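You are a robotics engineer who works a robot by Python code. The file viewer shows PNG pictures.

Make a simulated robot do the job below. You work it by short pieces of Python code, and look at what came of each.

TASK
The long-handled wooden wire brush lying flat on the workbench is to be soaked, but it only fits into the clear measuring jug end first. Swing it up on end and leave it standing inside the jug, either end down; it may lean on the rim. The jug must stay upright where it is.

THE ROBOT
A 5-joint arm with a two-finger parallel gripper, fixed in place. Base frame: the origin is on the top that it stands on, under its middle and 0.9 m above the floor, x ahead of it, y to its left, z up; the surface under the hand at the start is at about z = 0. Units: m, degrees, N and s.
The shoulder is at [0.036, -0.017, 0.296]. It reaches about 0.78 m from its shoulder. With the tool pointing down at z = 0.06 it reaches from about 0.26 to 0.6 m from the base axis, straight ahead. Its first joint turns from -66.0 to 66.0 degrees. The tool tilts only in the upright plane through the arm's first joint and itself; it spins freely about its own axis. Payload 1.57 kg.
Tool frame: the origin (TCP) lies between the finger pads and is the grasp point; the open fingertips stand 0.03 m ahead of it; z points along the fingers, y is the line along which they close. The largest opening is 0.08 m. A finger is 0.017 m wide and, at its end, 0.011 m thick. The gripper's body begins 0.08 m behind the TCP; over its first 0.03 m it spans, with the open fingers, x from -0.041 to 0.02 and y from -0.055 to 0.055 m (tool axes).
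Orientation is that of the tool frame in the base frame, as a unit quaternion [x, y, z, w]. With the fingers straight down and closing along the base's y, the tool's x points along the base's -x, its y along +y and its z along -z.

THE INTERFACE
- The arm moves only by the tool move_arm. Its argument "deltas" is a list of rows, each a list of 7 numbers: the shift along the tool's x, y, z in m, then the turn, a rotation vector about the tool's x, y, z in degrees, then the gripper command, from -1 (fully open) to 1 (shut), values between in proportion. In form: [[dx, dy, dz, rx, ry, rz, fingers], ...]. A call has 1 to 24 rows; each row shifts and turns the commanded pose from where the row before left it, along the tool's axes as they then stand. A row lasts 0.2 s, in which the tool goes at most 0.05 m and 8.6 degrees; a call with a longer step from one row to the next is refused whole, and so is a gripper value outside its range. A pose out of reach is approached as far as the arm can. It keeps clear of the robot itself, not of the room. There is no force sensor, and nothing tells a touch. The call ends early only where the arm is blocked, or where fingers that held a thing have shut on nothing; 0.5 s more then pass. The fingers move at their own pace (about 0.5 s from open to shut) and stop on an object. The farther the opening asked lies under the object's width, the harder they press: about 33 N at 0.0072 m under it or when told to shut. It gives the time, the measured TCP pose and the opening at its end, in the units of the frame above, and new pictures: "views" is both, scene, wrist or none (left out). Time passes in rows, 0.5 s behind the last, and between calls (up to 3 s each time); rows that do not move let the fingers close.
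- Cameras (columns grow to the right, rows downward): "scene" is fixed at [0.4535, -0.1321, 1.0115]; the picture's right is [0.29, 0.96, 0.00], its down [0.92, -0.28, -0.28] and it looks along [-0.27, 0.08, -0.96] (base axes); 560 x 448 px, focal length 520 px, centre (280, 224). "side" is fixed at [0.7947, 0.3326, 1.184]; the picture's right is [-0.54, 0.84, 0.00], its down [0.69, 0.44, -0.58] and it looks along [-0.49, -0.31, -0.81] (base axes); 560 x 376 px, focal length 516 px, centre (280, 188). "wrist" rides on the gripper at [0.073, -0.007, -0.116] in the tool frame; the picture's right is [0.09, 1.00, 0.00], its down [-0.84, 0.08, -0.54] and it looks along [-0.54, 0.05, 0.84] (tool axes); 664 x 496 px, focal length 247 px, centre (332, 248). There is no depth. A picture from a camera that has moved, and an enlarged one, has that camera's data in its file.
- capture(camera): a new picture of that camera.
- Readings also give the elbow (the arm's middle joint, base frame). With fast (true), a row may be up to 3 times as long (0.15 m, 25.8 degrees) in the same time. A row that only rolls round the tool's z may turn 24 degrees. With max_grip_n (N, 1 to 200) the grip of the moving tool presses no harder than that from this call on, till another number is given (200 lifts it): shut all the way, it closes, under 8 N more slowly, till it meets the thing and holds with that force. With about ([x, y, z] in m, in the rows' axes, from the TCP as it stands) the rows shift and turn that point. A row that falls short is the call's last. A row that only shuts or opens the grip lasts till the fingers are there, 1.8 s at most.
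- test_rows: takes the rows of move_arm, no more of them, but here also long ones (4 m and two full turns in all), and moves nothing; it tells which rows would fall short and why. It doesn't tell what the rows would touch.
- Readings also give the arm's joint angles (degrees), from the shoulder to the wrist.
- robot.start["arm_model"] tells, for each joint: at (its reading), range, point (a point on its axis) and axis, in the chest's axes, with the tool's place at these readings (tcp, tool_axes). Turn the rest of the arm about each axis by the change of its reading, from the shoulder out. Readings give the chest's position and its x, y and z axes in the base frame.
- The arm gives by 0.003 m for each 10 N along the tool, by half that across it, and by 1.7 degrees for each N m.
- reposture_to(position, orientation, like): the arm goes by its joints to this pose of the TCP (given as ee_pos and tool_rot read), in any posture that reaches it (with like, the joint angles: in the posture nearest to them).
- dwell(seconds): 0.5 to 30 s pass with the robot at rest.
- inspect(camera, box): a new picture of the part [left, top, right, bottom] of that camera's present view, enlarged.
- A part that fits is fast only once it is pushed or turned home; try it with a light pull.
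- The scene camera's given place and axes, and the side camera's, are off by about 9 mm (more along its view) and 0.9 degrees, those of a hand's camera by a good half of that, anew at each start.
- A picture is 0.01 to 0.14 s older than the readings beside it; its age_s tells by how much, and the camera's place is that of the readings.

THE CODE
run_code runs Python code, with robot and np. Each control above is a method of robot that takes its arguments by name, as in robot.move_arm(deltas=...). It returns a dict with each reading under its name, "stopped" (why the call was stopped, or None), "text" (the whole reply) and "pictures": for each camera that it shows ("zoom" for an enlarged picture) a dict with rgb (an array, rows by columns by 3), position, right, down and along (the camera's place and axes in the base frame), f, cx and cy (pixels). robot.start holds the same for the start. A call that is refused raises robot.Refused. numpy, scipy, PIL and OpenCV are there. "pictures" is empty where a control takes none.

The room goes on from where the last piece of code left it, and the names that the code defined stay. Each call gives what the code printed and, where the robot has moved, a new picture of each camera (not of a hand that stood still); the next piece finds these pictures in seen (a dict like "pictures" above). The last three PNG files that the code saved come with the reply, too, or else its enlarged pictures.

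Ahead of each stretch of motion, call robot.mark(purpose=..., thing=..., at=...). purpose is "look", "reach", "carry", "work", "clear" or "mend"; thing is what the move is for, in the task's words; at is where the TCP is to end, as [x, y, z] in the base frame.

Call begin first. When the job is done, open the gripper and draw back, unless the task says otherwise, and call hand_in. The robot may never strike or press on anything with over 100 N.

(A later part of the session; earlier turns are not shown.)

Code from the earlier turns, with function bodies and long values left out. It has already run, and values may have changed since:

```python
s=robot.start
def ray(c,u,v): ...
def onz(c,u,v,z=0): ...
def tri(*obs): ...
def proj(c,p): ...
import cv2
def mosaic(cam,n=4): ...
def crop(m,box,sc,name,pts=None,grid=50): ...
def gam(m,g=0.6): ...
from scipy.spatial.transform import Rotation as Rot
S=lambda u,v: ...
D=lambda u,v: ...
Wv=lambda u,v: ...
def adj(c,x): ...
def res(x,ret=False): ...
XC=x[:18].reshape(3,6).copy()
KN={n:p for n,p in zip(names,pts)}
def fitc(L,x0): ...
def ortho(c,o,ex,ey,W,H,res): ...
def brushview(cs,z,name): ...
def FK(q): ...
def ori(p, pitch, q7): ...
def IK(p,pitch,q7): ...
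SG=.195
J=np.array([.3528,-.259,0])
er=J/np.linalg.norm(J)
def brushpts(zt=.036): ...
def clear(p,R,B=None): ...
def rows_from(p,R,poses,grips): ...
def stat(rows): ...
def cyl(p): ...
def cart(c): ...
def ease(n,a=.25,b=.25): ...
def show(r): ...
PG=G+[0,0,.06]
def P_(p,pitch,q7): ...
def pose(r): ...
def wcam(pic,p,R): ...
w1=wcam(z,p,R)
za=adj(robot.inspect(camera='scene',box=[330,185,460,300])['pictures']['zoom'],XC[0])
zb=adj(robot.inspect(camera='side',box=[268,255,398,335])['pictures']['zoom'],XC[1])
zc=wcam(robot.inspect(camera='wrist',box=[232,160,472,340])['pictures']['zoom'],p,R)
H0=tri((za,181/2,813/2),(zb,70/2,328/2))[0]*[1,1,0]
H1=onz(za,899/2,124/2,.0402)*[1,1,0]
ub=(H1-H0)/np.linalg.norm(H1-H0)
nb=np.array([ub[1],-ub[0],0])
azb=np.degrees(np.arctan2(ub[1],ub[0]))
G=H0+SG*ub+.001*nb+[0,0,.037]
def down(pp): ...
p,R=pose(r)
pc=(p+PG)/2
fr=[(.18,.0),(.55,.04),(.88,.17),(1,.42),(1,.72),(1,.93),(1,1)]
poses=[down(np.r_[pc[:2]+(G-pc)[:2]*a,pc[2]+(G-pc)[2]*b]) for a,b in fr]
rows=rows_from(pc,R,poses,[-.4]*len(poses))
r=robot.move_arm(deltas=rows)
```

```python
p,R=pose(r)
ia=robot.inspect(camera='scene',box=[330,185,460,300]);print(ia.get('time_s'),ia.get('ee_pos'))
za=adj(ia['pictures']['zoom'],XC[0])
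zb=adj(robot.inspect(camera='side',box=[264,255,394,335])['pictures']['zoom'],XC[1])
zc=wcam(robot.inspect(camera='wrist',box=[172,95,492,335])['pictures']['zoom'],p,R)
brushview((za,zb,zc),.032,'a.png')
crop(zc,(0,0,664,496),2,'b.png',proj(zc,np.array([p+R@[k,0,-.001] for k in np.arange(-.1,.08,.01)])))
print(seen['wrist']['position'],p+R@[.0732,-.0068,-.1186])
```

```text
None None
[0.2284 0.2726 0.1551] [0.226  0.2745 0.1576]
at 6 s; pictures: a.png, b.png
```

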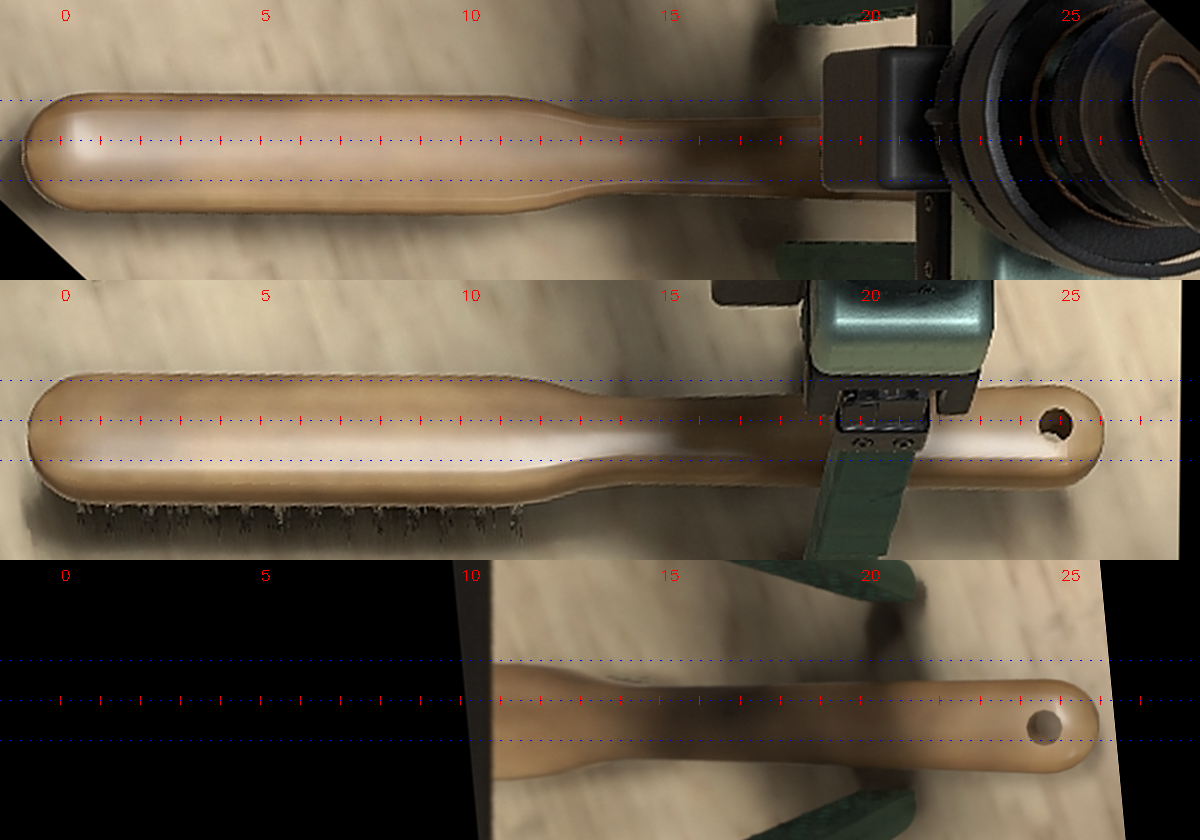

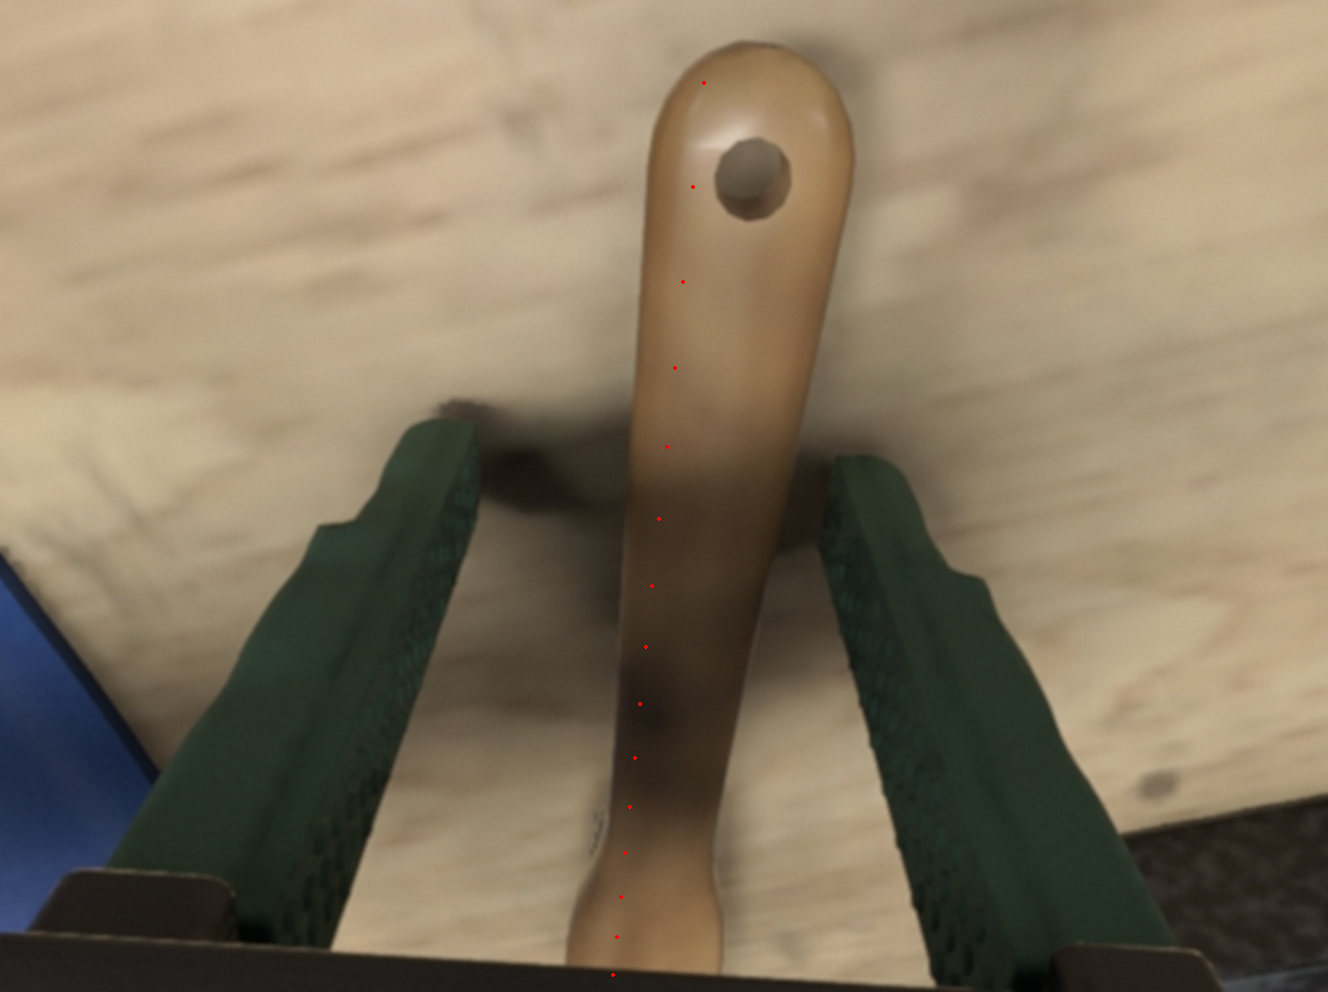

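```python
now=robot.capture(camera='wrist')['pictures']['wrist']['rgb']
g=lambda im:cv2.cvtColor(im,cv2.COLOR_RGB2GRAY).astype(np.float32)
m=cv2.matchTemplate(g(now)[80:190,300:410],g(seen['wrist']['rgb'])[110:160,335:372],cv2.TM_CCOEFF_NORMED)
sh=np.array(cv2.minMaxLoc(m)[3])-[35,30];print('shift px since last picture',sh)
if np.abs(sh).max()<=2:
    G=p+R@[-.009,.0052,.001]
    robot.mark(purpose='reach',thing='wire brush',at=[float(v) for v in G])
    r=robot.move_arm(deltas=[[-.006,.0037,.001,0,0,0,-.2],[-.003,.0015,0,0,0,0,.15],[0,0,0,0,0,0,1]]);show(r)
    p,R=pose(r)
    za=adj(robot.inspect(camera='scene',box=[330,185,460,300])['pictures']['zoom'],XC[0])
    zb=adj(robot.inspect(camera='side',box=[264,255,394,335])['pictures']['zoom'],XC[1])
    zc=wcam(robot.inspect(camera='wrist',box=[172,75,492,335])['pictures']['zoom'],p,R)
    ub=R[:,0]*[1,1,0];nb=np.array([ub[1],-ub[0],0]);H0=(p-SG*ub)*[1,1,0]
    brushview((za,zb,zc),.032,'a.png')
```

```text
shift px since last picture [0 0]
None 7.1 [0.2728, 0.2058, 0.0362] [0.53, 0.848, -0.001, -0.001] 0.0202 [-37.0, 28.6, 0.0, 124.3, 0.0, 27.2, 101.1]
at 7 s; pictures: scene, wrist, side, a.png
```

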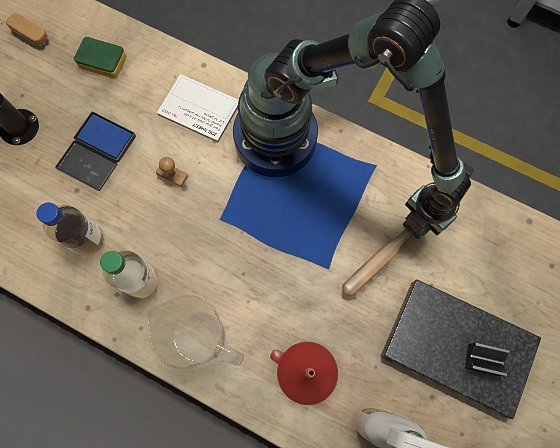

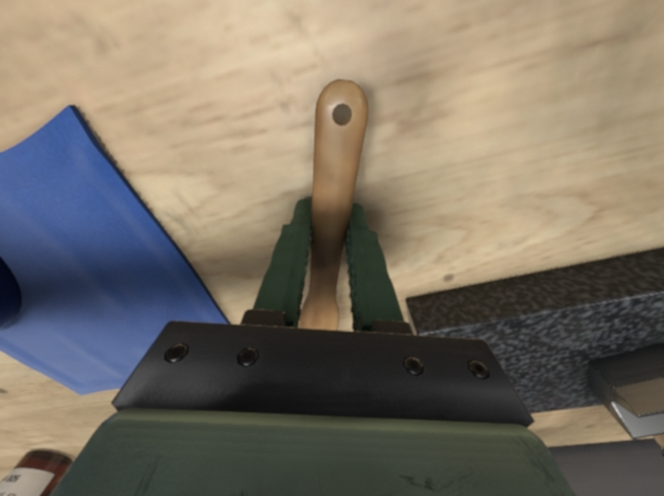

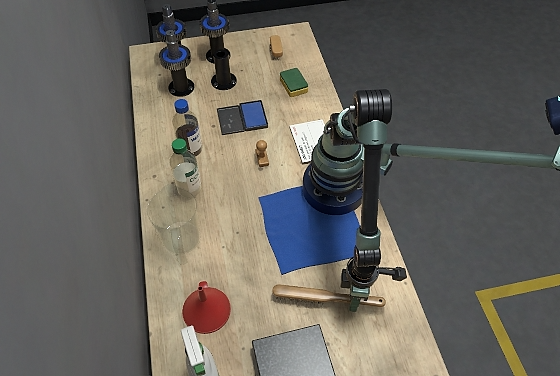

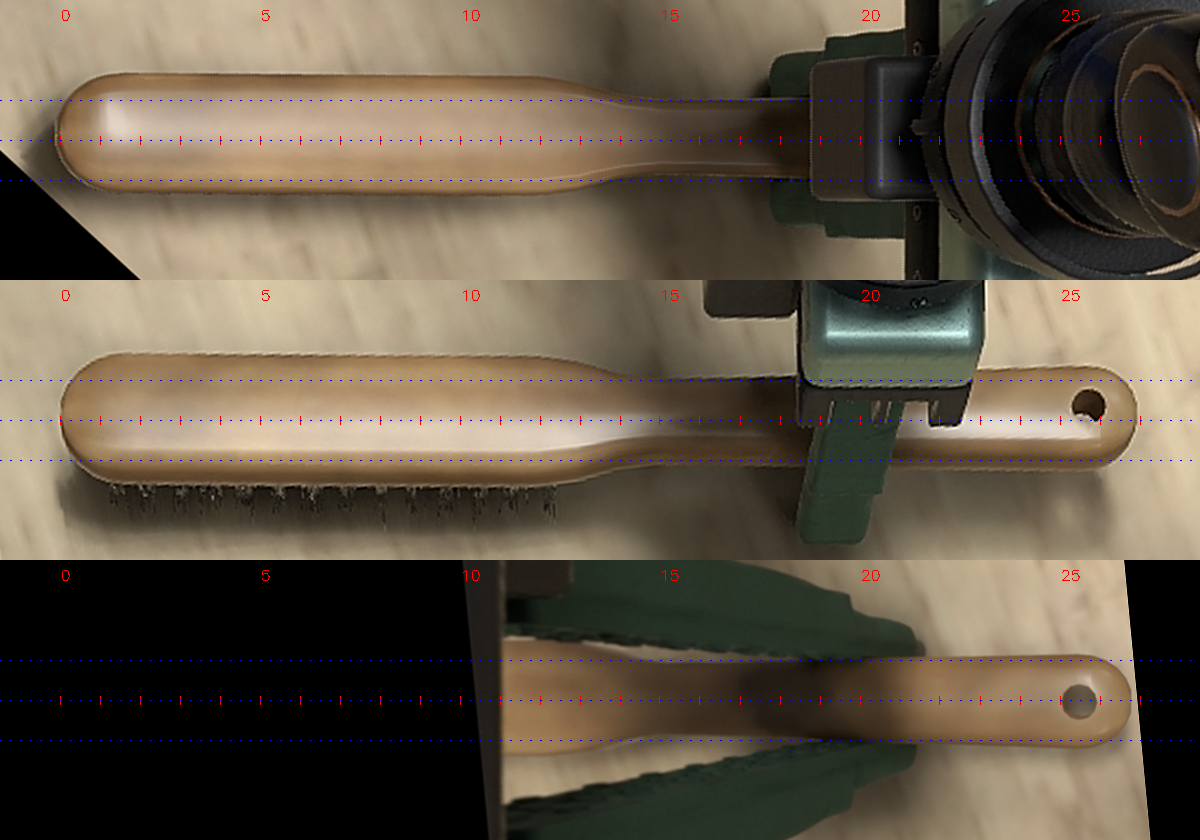

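```python
from scipy.interpolate import PchipInterpolator
Wgrip=seen['wrist']['rgb'].copy()
BP=brushpts(.0368)
def path(keys,n,a=.2,b=.25):
    K=np.array(keys,float);f=PchipInterpolator(np.arange(len(K)),K,axis=0)
    mk=lambda k:P_(cart([k[0],np.radians(k[1]),k[2]]),k[3],k[4])
    T=np.linspace(0,len(K)-1,400);PP=[mk(k) for k in f(T)]
    L=[0]
    for (p0_,R0_),(p1_,R1_) in zip(PP,PP[1:]):
        L.append(L[-1]+((np.linalg.norm(p1_-p0_)/.05)**4+(np.degrees(Rot.from_matrix(R0_.T@R1_).magnitude())/8.6)**4)**.25)
    L=np.array(L);ks=f(np.interp(ease(n,a,b)*L[-1],L,T))
    return [mk(k) for k in ks],ks
p,R=pose(r);c=cyl(p);az=np.degrees(c[1])
keys=[[c[0],az,c[2],90,101.1],[c[0]+.002,az,.085,90,101.1],[.365,32,.2,76,116],[.41,17,.32,48,142],[.462,-14,.385,17,167]]
poses,ks=path(keys,22)
rows=rows_from(p,ori(p,90,101.1),poses,[1]*len(poses));print(stat(rows))
for (pp,RR),k in zip(poses,ks):
    w=pp+BP@RR.T
    print(k.round(3),'tip',(pp+RR@[-SG,0,.008]).round(3),'zmin',w[:,2].min().round(3),IK(pp,k[3],k[4])[0].round(0)[[1,3,5]])
print(robot.test_rows(deltas=rows)['text'])
```

```text
(22, np.float64(0.036345206615188815), np.float64(8.515432395942192))
[  0.342  37.031   0.042  90.    101.1  ] tip [0.358 0.031 0.034] zmin 0.005 [ 27. 125.  28.]
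[  0.342  37.031   0.059  90.    101.1  ] tip [0.359 0.031 0.051] zmin 0.023 [ 24. 125.  31.]
[  0.344  37.016   0.088  89.955 101.15 ] tip [0.36  0.032 0.08 ] zmin 0.051 [ 19. 125.  37.]
[  0.349  36.028   0.123  86.994 104.385] tip [0.354 0.024 0.112] zmin 0.083 [ 11. 126.  40.]
[  0.355  34.446   0.157  82.466 109.255] tip [0.345 0.014 0.141] zmin 0.111 [  4. 127.  42.]
[  0.362  32.682   0.189  77.724 114.234] tip [0.337 0.005 0.164] zmin 0.135 [ -2. 127.  43.]
[  0.37   30.689   0.218  72.907 119.078] tip [ 0.329 -0.003  0.183] zmin 0.153 [ -7. 127.  43.]
[  0.378  28.426   0.243  68.018 123.79 ] tip [ 0.323 -0.009  0.195] zmin 0.167 [-11. 127.  42.]
[  0.385  25.963   0.265  63.11  128.4  ] tip [ 0.32  -0.014  0.203] zmin 0.176 [-14. 127.  41.]
[  0.393  23.308   0.285  58.203 132.916] tip [ 0.318 -0.018  0.208] zmin 0.183 [-17. 127.  38.]
[  0.401  20.439   0.303  53.312 137.327] tip [ 0.319 -0.022  0.211] zmin 0.187 [-19. 127.  35.]
[  0.409  17.312   0.319  48.456 141.604] tip [ 0.323 -0.026  0.211] zmin 0.19 [-21. 128.  32.]
[  0.417  13.813   0.332  43.725 145.664] tip [ 0.329 -0.032  0.21 ] zmin 0.191 [-22. 129.  27.]
[  0.425   9.926   0.344  39.177 149.478] tip [ 0.337 -0.042  0.208] zmin 0.192 [-23. 129.  23.]
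[  0.432   5.745   0.354  34.77  153.097] tip [ 0.346 -0.054  0.207] zmin 0.193 [-24. 130.  18.]
[  0.439   1.337   0.363  30.472 156.558] tip [ 0.357 -0.069  0.205] zmin 0.194 [-24. 131.  13.]
[  0.446  -3.141   0.371  26.354 159.813] tip [ 0.368 -0.088  0.204] zmin 0.195 [-23. 132.   8.]
[  0.452  -6.99    0.377  22.956 162.456] tip [ 0.377 -0.105  0.203] zmin 0.196 [-23. 133.   3.]
[  0.456 -10.036   0.381  20.337 164.468] tip [ 0.383 -0.121  0.202] zmin 0.197 [-22. 134.  -1.]
[  0.459 -12.234   0.383  18.478 165.883] tip [ 0.388 -0.133  0.201] zmin 0.197 [-22. 134.  -4.]
[  0.461 -13.56    0.385  17.367 166.723] tip [ 0.39  -0.14   0.201] zmin 0.197 [-21. 134.  -5.]
[  0.462 -14.      0.385  17.    167.   ] tip [ 0.391 -0.143  0.201] zmin 0.197 [-21. 134.  -6.]
every row is in reach
at 7 s; pictures: scene, wrist, side
```

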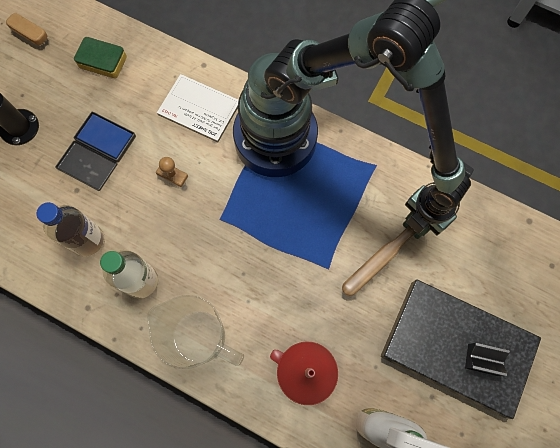

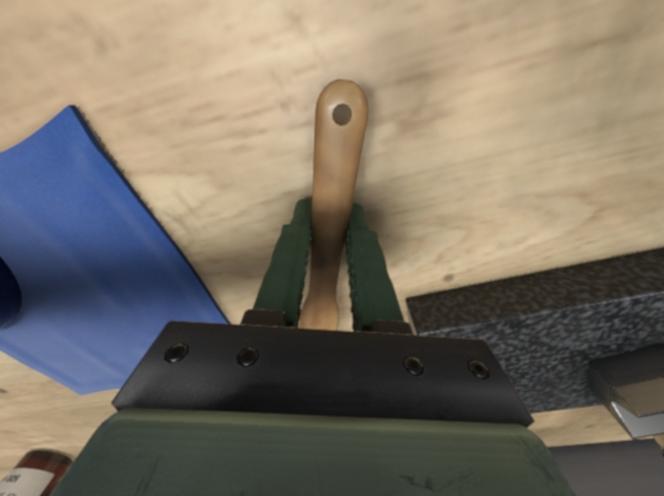

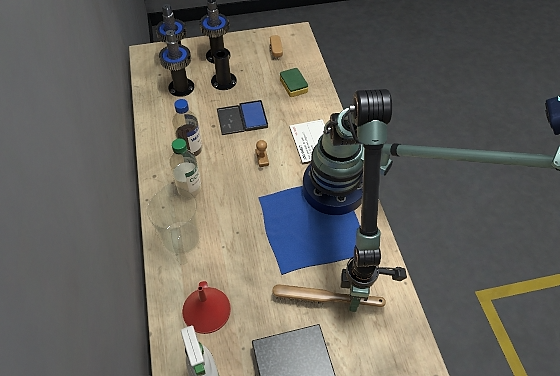

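```python
robot.mark(purpose='carry',thing='wire brush',at=[float(v) for v in poses[-1][0]])
r=robot.move_arm(deltas=rows);show(r);print(poses[-1][0])
def zoomat(cam,pts,i,pad=25):
    c=adj(s['pictures'][cam],XC[i]);uv=proj(c,pts);H,W=c['rgb'].shape[:2]
    box=[int(max(0,uv[:,0].min()-pad)),int(max(0,uv[:,1].min()-pad)),int(min(W,uv[:,0].max()+pad)),int(min(H,uv[:,1].max()+pad))]
    return adj(robot.inspect(camera=cam,box=box)['pictures']['zoom'],XC[i])
th=np.linspace(0,2*np.pi,24,endpoint=False);circ=np.c_[np.cos(th),np.sin(th),0*th]
JP=np.r_[J+circ*.0594+[0,0,.1438],J+circ*.0477+[0,0,.005]]
AX=np.array([[k-SG,0,.0368-np.interp(k,[0,.14,.268],[.029,.029,.033])] for k in np.linspace(0,.268,15)]+[[k-SG,0,.0368] for k in np.linspace(.01,.12,6)])
def overlay(r):
    p,R=pose(r);pts=np.r_[p+AX@R.T,JP]
    out=[]
    for cam,i,n in(('scene',0,'a'),('side',1,'b')):
        c=zoomat(cam,pts,i,15);crop(c,(0,0,c['rgb'].shape[1],c['rgb'].shape[0]),2,n+'.png',proj(c,pts));out.append(c)
    return out
za,zb=overlay(r)
```

```text
None 12.0 [0.4498, -0.1125, 0.3854] [0.804, -0.008, 0.579, 0.136] 0.0202 [14.0, -21.1, 0.0, 134.3, 0.0, -6.2, 167.3]
[ 0.4483 -0.1118  0.385 ]
at 12 s; pictures: scene, wrist, side, a.png, b.png
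```

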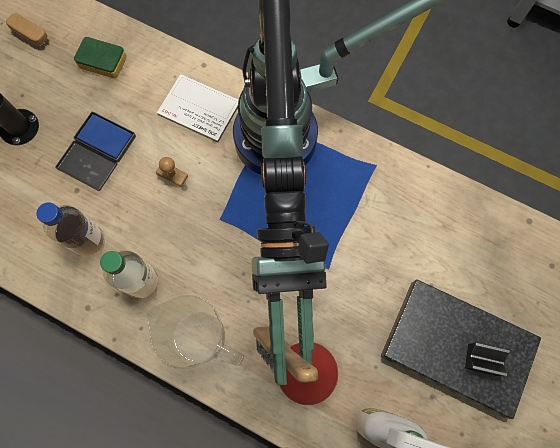

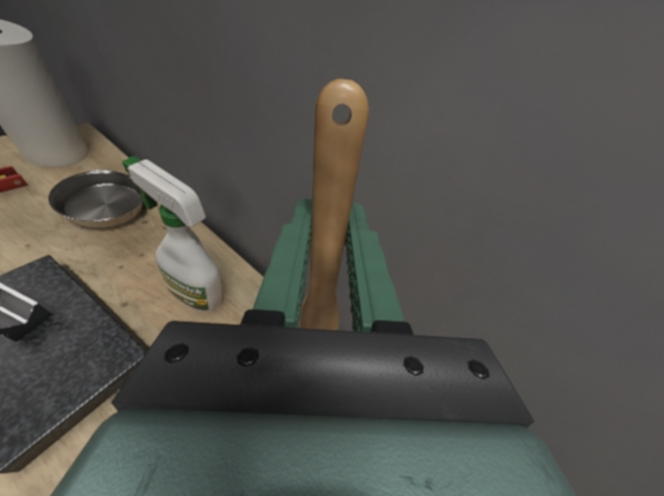

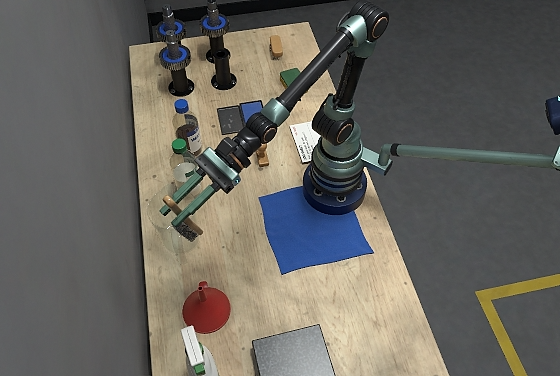

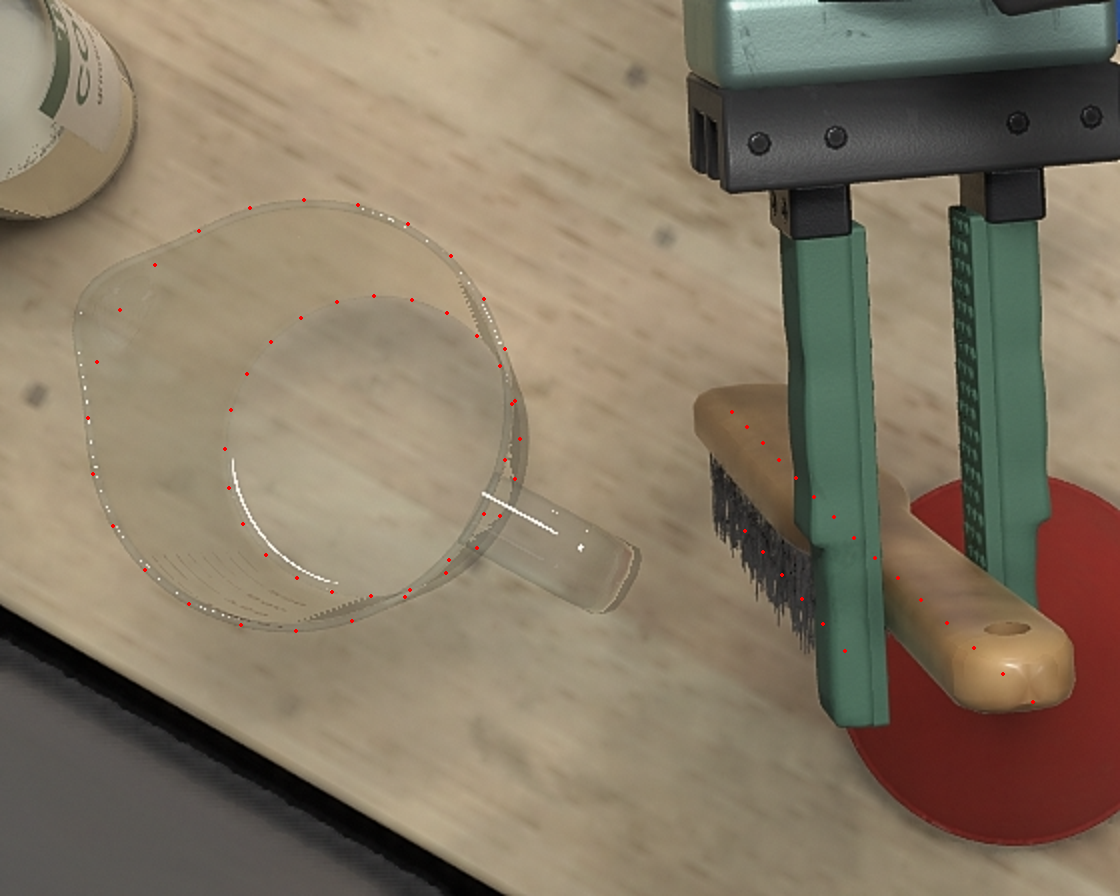

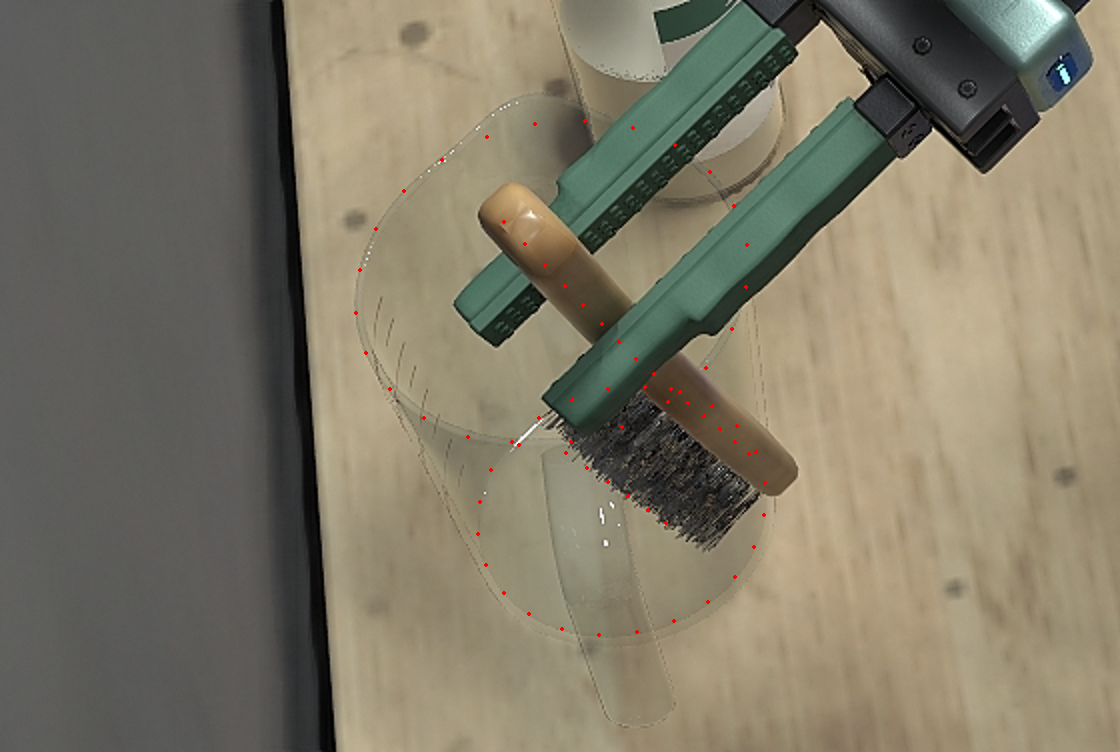

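```python
from scipy.optimize import minimize
pcmd,Rcmd=poses[-1]
p,R=pose(r)
tip_h=tri((za,1027/2,678/2),(zb,515/2,217/2));print('handle tip seen',tip_h,'model(read)',p+R@AX[14],'model(cmd)',pcmd+Rcmd@AX[14])
print('screws mid',R.T@(tri((za,1018/2,122/2),(zb,922/2,45/2))[0]-p),R.T@(tri((za,1091/2,116/2),(zb,967/2,88/2))[0]-p))
print('finger tip',R.T@(tri((za,888/2,723/2),(zb,471/2,321/2))[0]-p))
for z,q7 in[(.36,168),(.33,168),(.31,168),(.29,168),(.27,168),(.25,167),(.23,165),(.21,163),(.195,161),(.188,160)]:
    def f(xy):
        pp=np.r_[xy,z];c_=clear(pp,ori(pp,15,q7));return -min(c_[:2])+10*max(0,np.linalg.norm(xy-J[:2])-.08)
    so=minimize(f,J[:2]+[.04,.005],method='Nelder-Mead',options=dict(xatol=1e-4,fatol=1e-5))
    pp=np.r_[so.x,z];c=cyl(pp)
    w=pp+BP@ori(pp,15,q7).T
    print(z,q7,pp.round(4),round(c[0],4),np.degrees(c[1]).round(2),np.round(clear(pp,ori(pp,15,q7)),4),'wall',(.539-((w[:,0]-w[:,1])*.7071).max()).round(3),IK(pp,15,q7)[0][3].round(1))
```

```text
handle tip seen (array([ 0.4736, -0.1028,  0.45  ]), array([0.0004, 0.0004])) model(read) [ 0.4774 -0.1028  0.4524] model(cmd) [ 0.476  -0.1017  0.4519]
screws mid [ 0.0164 -0.0192 -0.0912] [ 0.0163 -0.0342 -0.0912]
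finger tip [0.0097 0.0116 0.026 ]
0.36 168 [ 0.3968 -0.2435  0.36  ] 0.4656 -31.54 [9.     0.048  0.1703] wall 0.059 138.0
0.33 168 [ 0.3969 -0.2424  0.33  ] 0.4651 -31.41 [9.     0.0361 0.1403] wall 0.06 141.1
0.31 168 [ 0.3944 -0.2414  0.31  ] 0.4624 -31.46 [9.     0.032  0.1203] wall 0.062 143.2
0.29 168 [ 0.3919 -0.2419  0.29  ] 0.4606 -31.68 [9.     0.0279 0.1003] wall 0.063 144.8
0.27 168 [ 0.3894 -0.2425  0.27  ] 0.4587 -31.91 [9.     0.0238 0.0803] wall 0.065 146.1
0.25 167 [ 0.388  -0.2406  0.25  ] 0.4565 -31.81 [9.     0.0194 0.061 ] wall 0.067 147.0
0.23 165 [ 0.3872 -0.2367  0.23  ] 0.4538 -31.44 [0.0144 0.0144 0.0425] wall 0.071 147.6
0.21 163 [ 0.3886 -0.2323  0.21  ] 0.4527 -30.86 [0.0118 0.0118 0.0243] wall 0.074 147.4
0.195 161 [ 0.3902 -0.2281  0.195 ] 0.4519 -30.31 [0.0098 0.0098 0.0113] wall 0.075 147.0
0.188 160 [ 0.3909 -0.2258  0.188 ] 0.4514 -30.02 [0.0088 0.0088 0.0053] wall 0.076 146.8
at 12 s; pictures: none, as the robot has not moved
```

```python
Jcam=J.copy();J=Jcam+er*.002
INS=[]
for z,q7 in[(.355,167),(.32,167),(.28,167),(.25,166),(.22,164),(.2,162)]:
    def f(xy):
        pp=np.r_[xy,z];c_=clear(pp,ori(pp,17,q7));return -min(c_[:2])+10*max(0,np.linalg.norm(xy-J[:2])-.08)
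    so=minimize(f,J[:2]+[.04,.005],method='Nelder-Mead',options=dict(xatol=1e-4,fatol=1e-5))
    pp=np.r_[so.x,z];c=cyl(pp);INS.append([c[0],np.degrees(c[1]),z,17,q7])
    print(np.round(INS[-1],4),np.round(clear(pp,ori(pp,17,q7)),4),IK(pp,17,q7)[0][3].round(1))
keys=[[.462,-14,.385,17,167],[.469,-26,.379,17,167],INS[0]]
poses,ks=path(keys,7,.3,.4)
rows=rows_from(pcmd,Rcmd,poses,[1]*len(poses));print(stat(rows))
print([np.round(clear(*q_),3)[1:] for q_ in poses])
robot.mark(purpose='carry',thing='wire brush',at=[float(v) for v in poses[-1][0]])
r=robot.move_arm(deltas=rows);show(r);pcmd,Rcmd=poses[-1];print(pcmd)
za,zb=overlay(r)
```

```text
[  0.473  -31.0804   0.355   17.     167.    ] [9.     0.0461 0.1673] 135.8
[  0.4713 -31.0512   0.32    17.     167.    ] [9.     0.034  0.1323] 139.5
[  0.467  -31.5586   0.28    17.     167.    ] [9.     0.0251 0.0923] 143.1
[  0.4632 -31.5755   0.25    17.     166.    ] [9.     0.0181 0.063 ] 145.0
[  0.4601 -31.2602   0.22    17.     164.    ] [0.0119 0.0119 0.0347] 145.7
[  0.4594 -30.7164   0.2     17.     162.    ] [0.0095 0.0095 0.0165] 145.4
(7, np.float64(0.032307972347279994), np.float64(3.948304995020903))
[array([0.076, 0.197]), array([0.063, 0.197]), array([0.051, 0.195]), array([0.048, 0.192]), array([0.049, 0.183]), array([0.048, 0.172]), array([0.046, 0.167])]
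None 13.6 [0.4063, -0.2449, 0.3545] [0.794, -0.127, 0.552, 0.222] 0.0202 [31.0, -15.2, 0.0, 135.7, 0.0, -13.6, 167.2]
[ 0.4051 -0.2442  0.355 ]
at 14 s; pictures: scene, wrist, side, a.png, b.png
```

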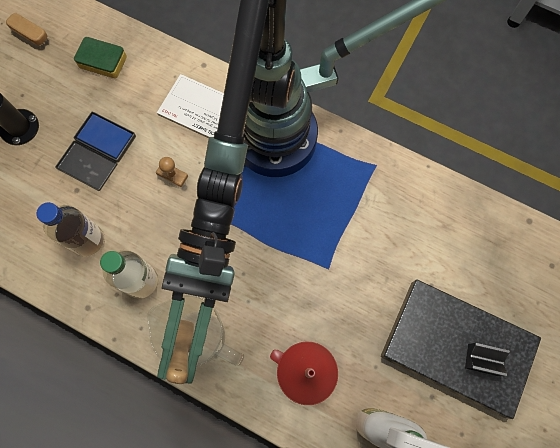

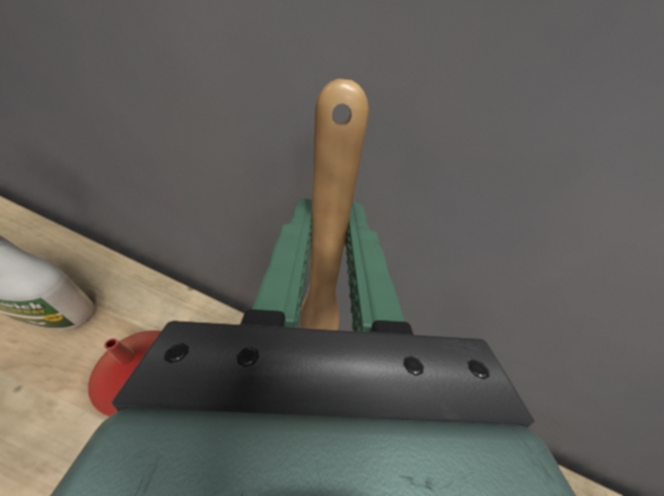

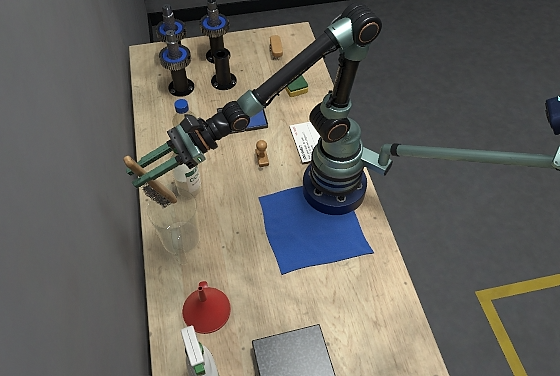

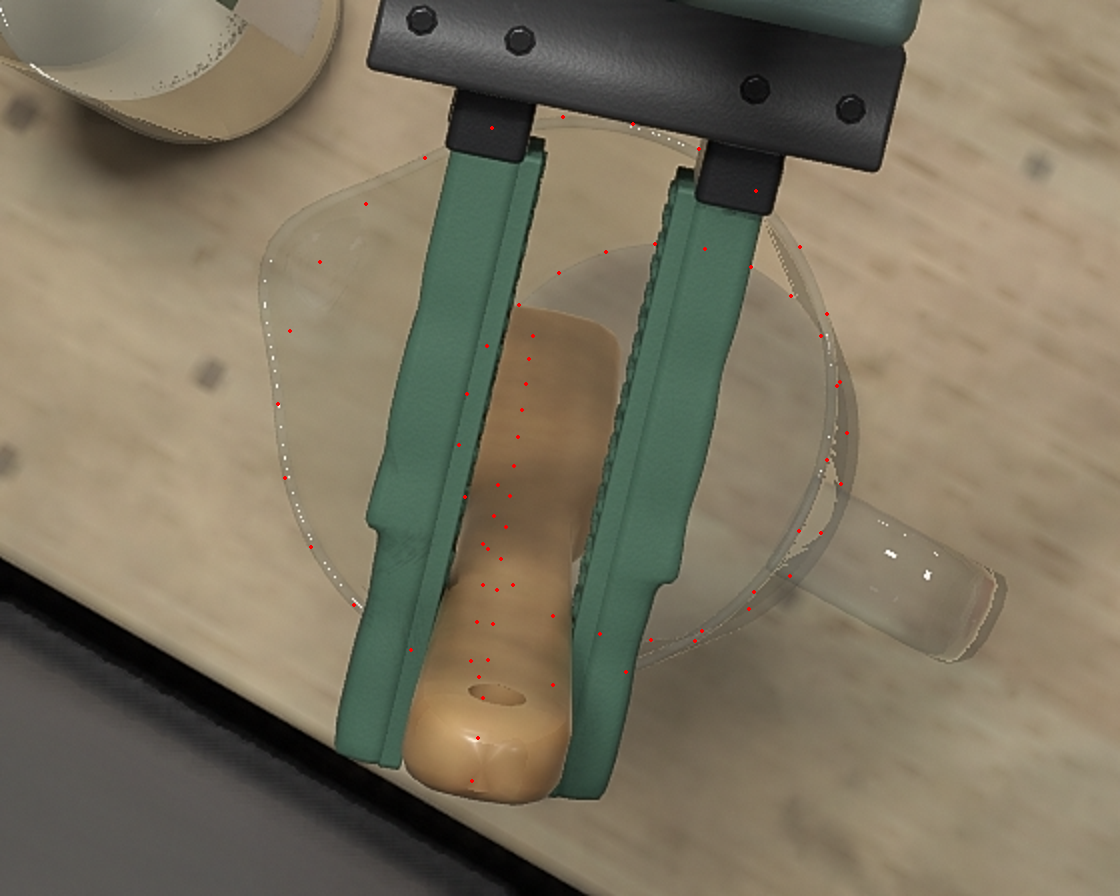

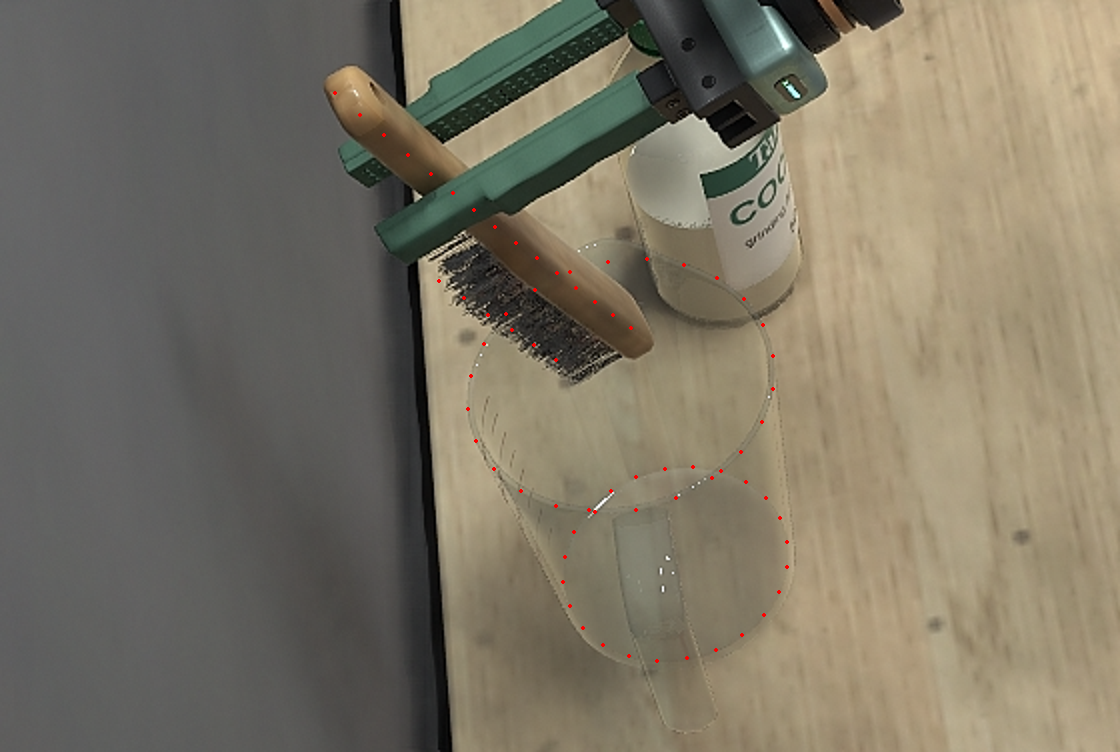

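```python
def ov(off,yaw=0):
    B=BP.copy();B[:,1]+=B[:,0]*yaw
    w=pcmd+(B+off)@Rcmd.T
    crop(za,(150,120,370,420),3.5,'a.png',proj(za,w[B[:,0]<-.17]))
    crop(zb,(150,20,350,210),5,'b.png',proj(zb,w[(B[:,0]<-.15)|(B[:,0]>.06)]))
print(Rcmd.T@(tri((za,482/2,762/2),(zb,340/2,92/2))[0]-pcmd),AX[14])
print('screws',Rcmd.T@(tri((za,755/2,89/2),(zb,688/2,44/2))[0]-pcmd),Rcmd.T@(tri((za,850/2,108/2),(zb,709/2,81/2))[0]-pcmd))
sc=[Rcmd.T@(tri((za,755/2,89/2),(zb,688/2,44/2))[0]-pcmd)]
o,d=ray(za,520/2,40/2);o=Rcmd.T@(o-pcmd);d=Rcmd.T@d;print('other screw',o+d*(sc[0][0]-o[0])/d[0])
ov(np.array([0,-.0015,-.002]),.008)
```

```text
[ 0.0726 -0.0004  0.0031] [0.073  0.     0.0038]
screws [ 0.0199 -0.0192 -0.0898] [ 0.0199 -0.0342 -0.0901]
other screw [ 0.0199  0.0175 -0.0895]
at 14 s; pictures: a.png, b.png
```

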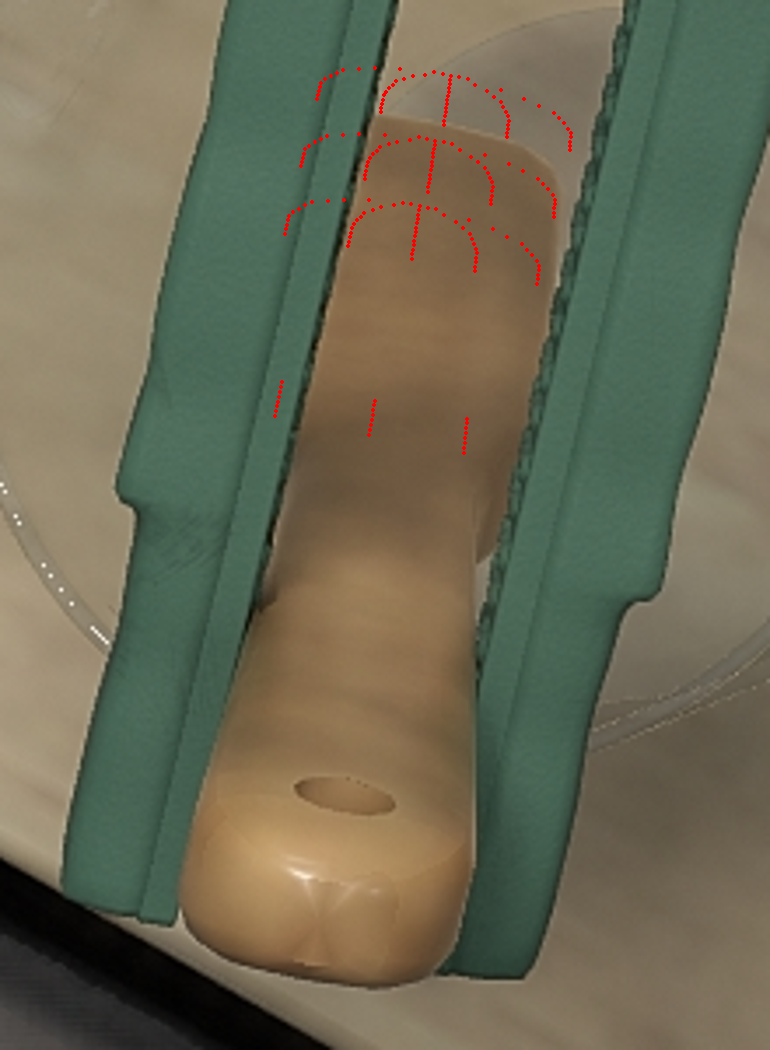

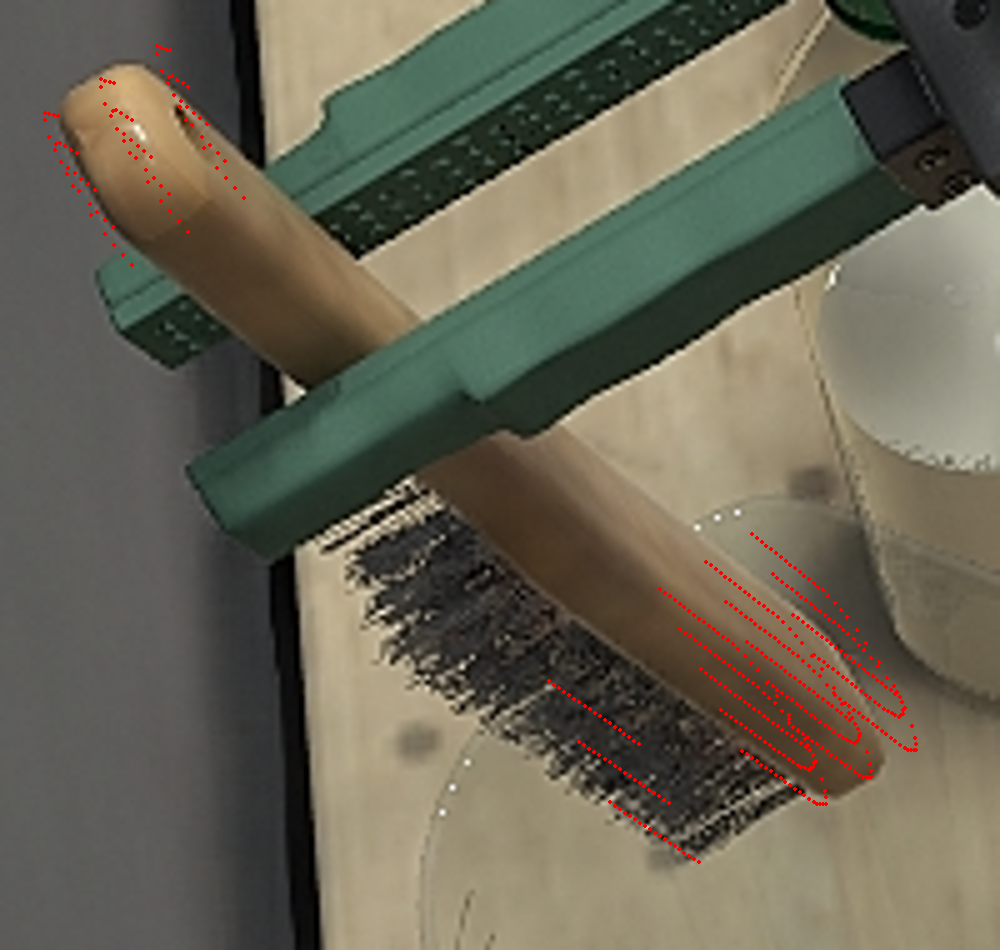

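```python
J=Jcam.copy()
BP=brushpts(.0366);BP[:,1]+=BP[:,0]*.008-.001
for k in np.arange(.03,.09,.0005):
    pp=J+[0,0,.19]
    for _ in range(4):
        RR=ori(pp,17,161);h=RR[:,0]*[1,1,0];h/=np.linalg.norm(h)
        pp=J+h*k+[0,0,pp[2]]+.005*np.array([-h[1],h[0],0]);pp[2]+=.0048-clear(pp,RR)[2]
    c_=clear(pp,RR)
    if c_[1]>.002 and c_[0]>0: F,RF,cF=pp.copy(),ori(pp,17,161),c_
print(F,np.round(cF,4),np.degrees(np.arccos(RF[2,0])),np.degrees(np.arctan2(RF[1,0],RF[0,0])),IK(F,17,161))
c=cyl(F);kF=[c[0],np.degrees(c[1]),c[2],17,161];print(kF)
keys=[INS[0],[.466,-31.4,.28,17,166],[.462,-31.2,.225,17,163.5],[.4622,-30.7,.2,17,162],kF]
poses,ks=path(keys,13,.2,.65)
rows=rows_from(pcmd,Rcmd,poses,[1]*len(poses));print(stat(rows))
for q_,k in zip(poses,ks): print(k.round(4),np.round(clear(*q_),4),IK(q_[0],k[3],k[4])[0][3].round(1))
```

```text
[ 0.4003 -0.2373  0.188 ] [0.0137 0.0022 0.0048] 25.283724260582495 19.003464607910956 (array([ 30.6616,  18.6951,   0.    , 143.6028,   0.    , -55.2979,
       161.    ]), np.float64(1.5284466531928013e-05))
[np.float64(0.46540484014927896), np.float64(-30.661646485770756), np.float64(0.18800717705699546), 17, 161]
(13, np.float64(0.022598225778815168), np.float64(0.9404688372744772))
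[  0.4726 -31.1096   0.3507  17.     166.9844] [9.     0.042  0.1625] 136.3
[  0.4713 -31.1919   0.3377  17.     166.9043] [9.     0.0381 0.1496] 137.9
[  0.4693 -31.3039   0.3167  17.     166.6745] [9.     0.033  0.1288] 140.2
[  0.4672 -31.383    0.2942  17.     166.2991] [9.     0.0278 0.1065] 142.3
[  0.4653 -31.3953   0.272   17.     165.7804] [9.     0.0218 0.0847] 143.8
[  0.4636 -31.3476   0.252   17.     164.963 ] [9.     0.0162 0.0653] 144.8
[  0.4623 -31.2675   0.2348  17.     164.0491] [0.0179 0.011  0.0488] 145.3
[  0.462  -31.1416   0.2202  17.     163.2342] [0.0153 0.0082 0.0349] 145.3
[  0.4621 -30.8743   0.2084  17.     162.556 ] [0.0148 0.0064 0.0237] 145.1
[  0.4622 -30.6968   0.1993  17.     161.9457] [0.0141 0.0051 0.0151] 144.8
[  0.4632 -30.6722   0.1927  17.     161.4503] [0.0135 0.0041 0.0091] 144.3
[  0.4647 -30.6627   0.1891  17.     161.125 ] [0.0136 0.0028 0.0057] 143.8
[  0.4654 -30.6616   0.188   17.     161.    ] [0.0137 0.0022 0.0048] 143.6
at 14 s; pictures: none, as the robot has not moved
```

```python
robot.mark(purpose='carry',thing='wire brush',at=[float(v) for v in F])
r=robot.move_arm(deltas=rows);show(r);pcmd,Rcmd=poses[-1];print(pcmd)
za,zb=overlay(r)
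```

```text
None 16.4 [0.4013, -0.2381, 0.1934] [0.798, -0.081, 0.542, 0.251] 0.0202 [30.7, 18.0, 0.0, 143.4, 0.0, -54.6, 160.9]
[ 0.4003 -0.2373  0.188 ]
at 16 s; pictures: scene, wrist, side, a.png, b.png
```

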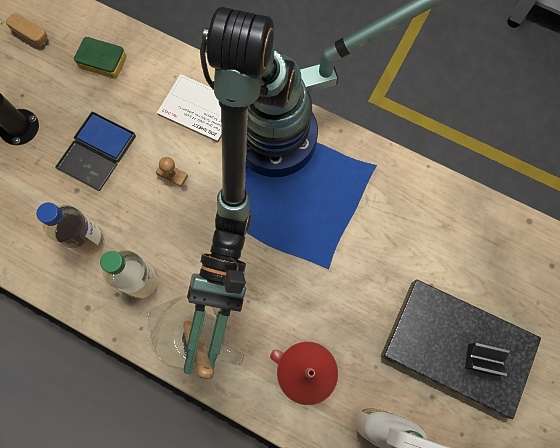

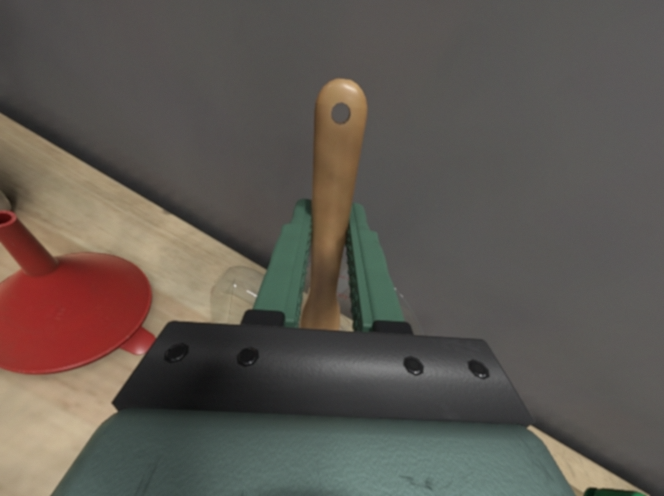

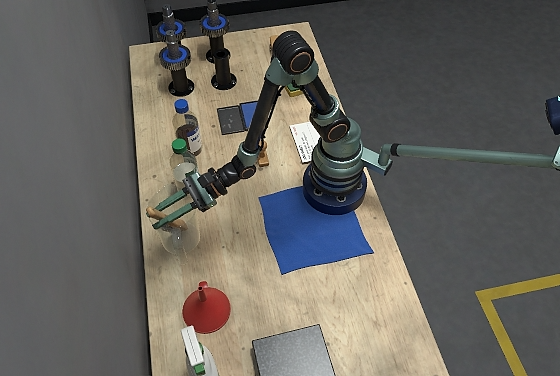

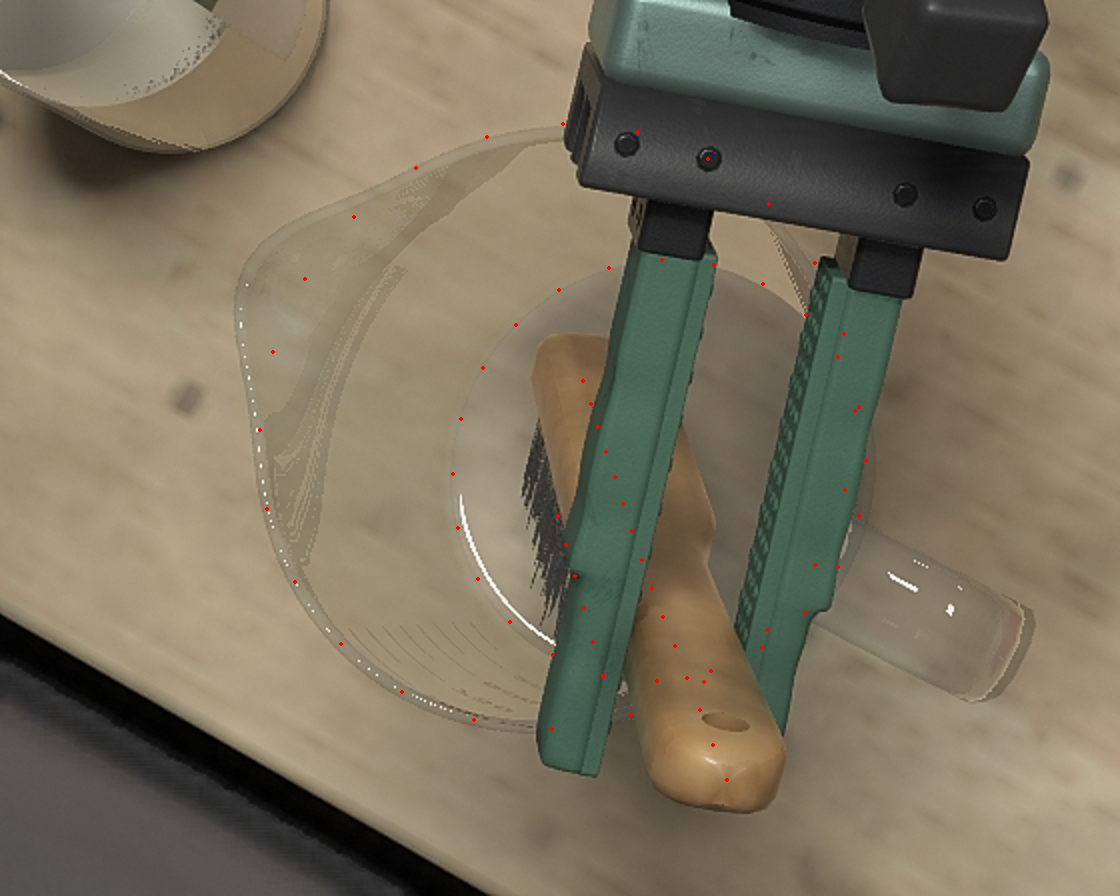

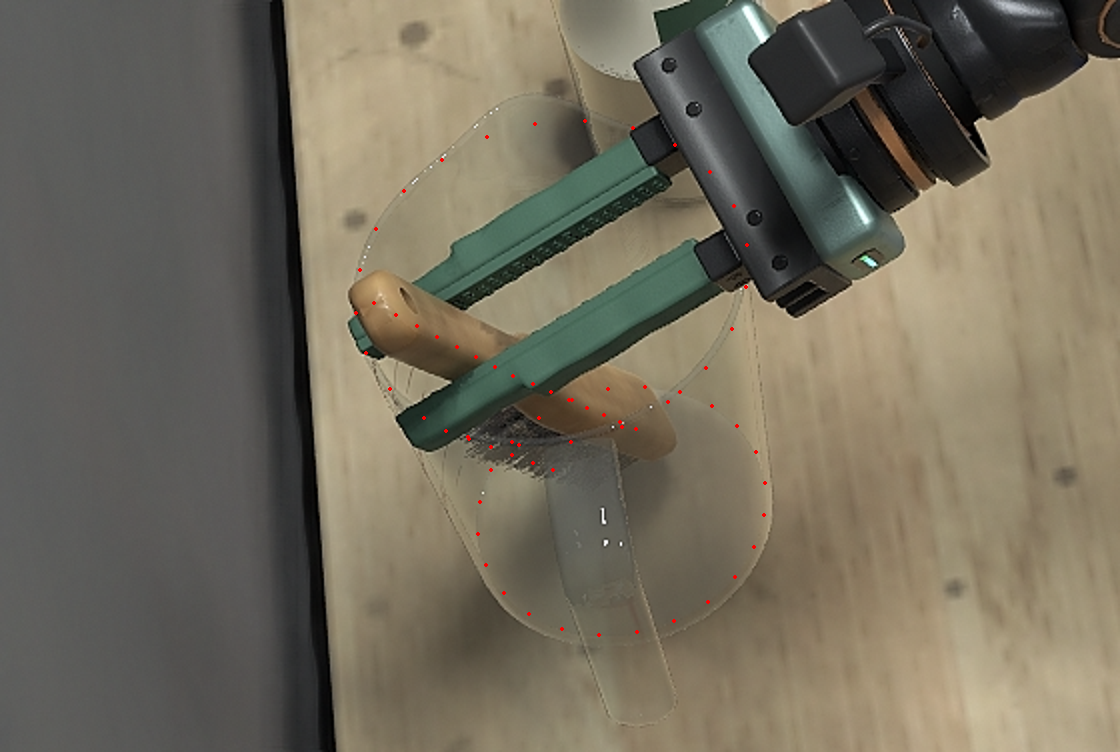

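```python
p,R=pose(r)
robot.mark(purpose='clear',thing='wire brush',at=[float(v) for v in p])
d=R.T@[0,0,.003]
r=robot.move_arm(deltas=[[*map(float,d),0,0,0,.45],[0,0,0,0,0,0,.25],[0,0,0,0,0,0,-.5]]);show(r)
za,zb=overlay(r)
```

```text
None 17.5 [0.4016, -0.237, 0.1909] [0.801, -0.082, 0.539, 0.247] 0.06 [30.6, 17.9, 0.0, 143.5, 0.0, -54.2, 161.2]
at 18 s; pictures: scene, wrist, side, a.png, b.png
```

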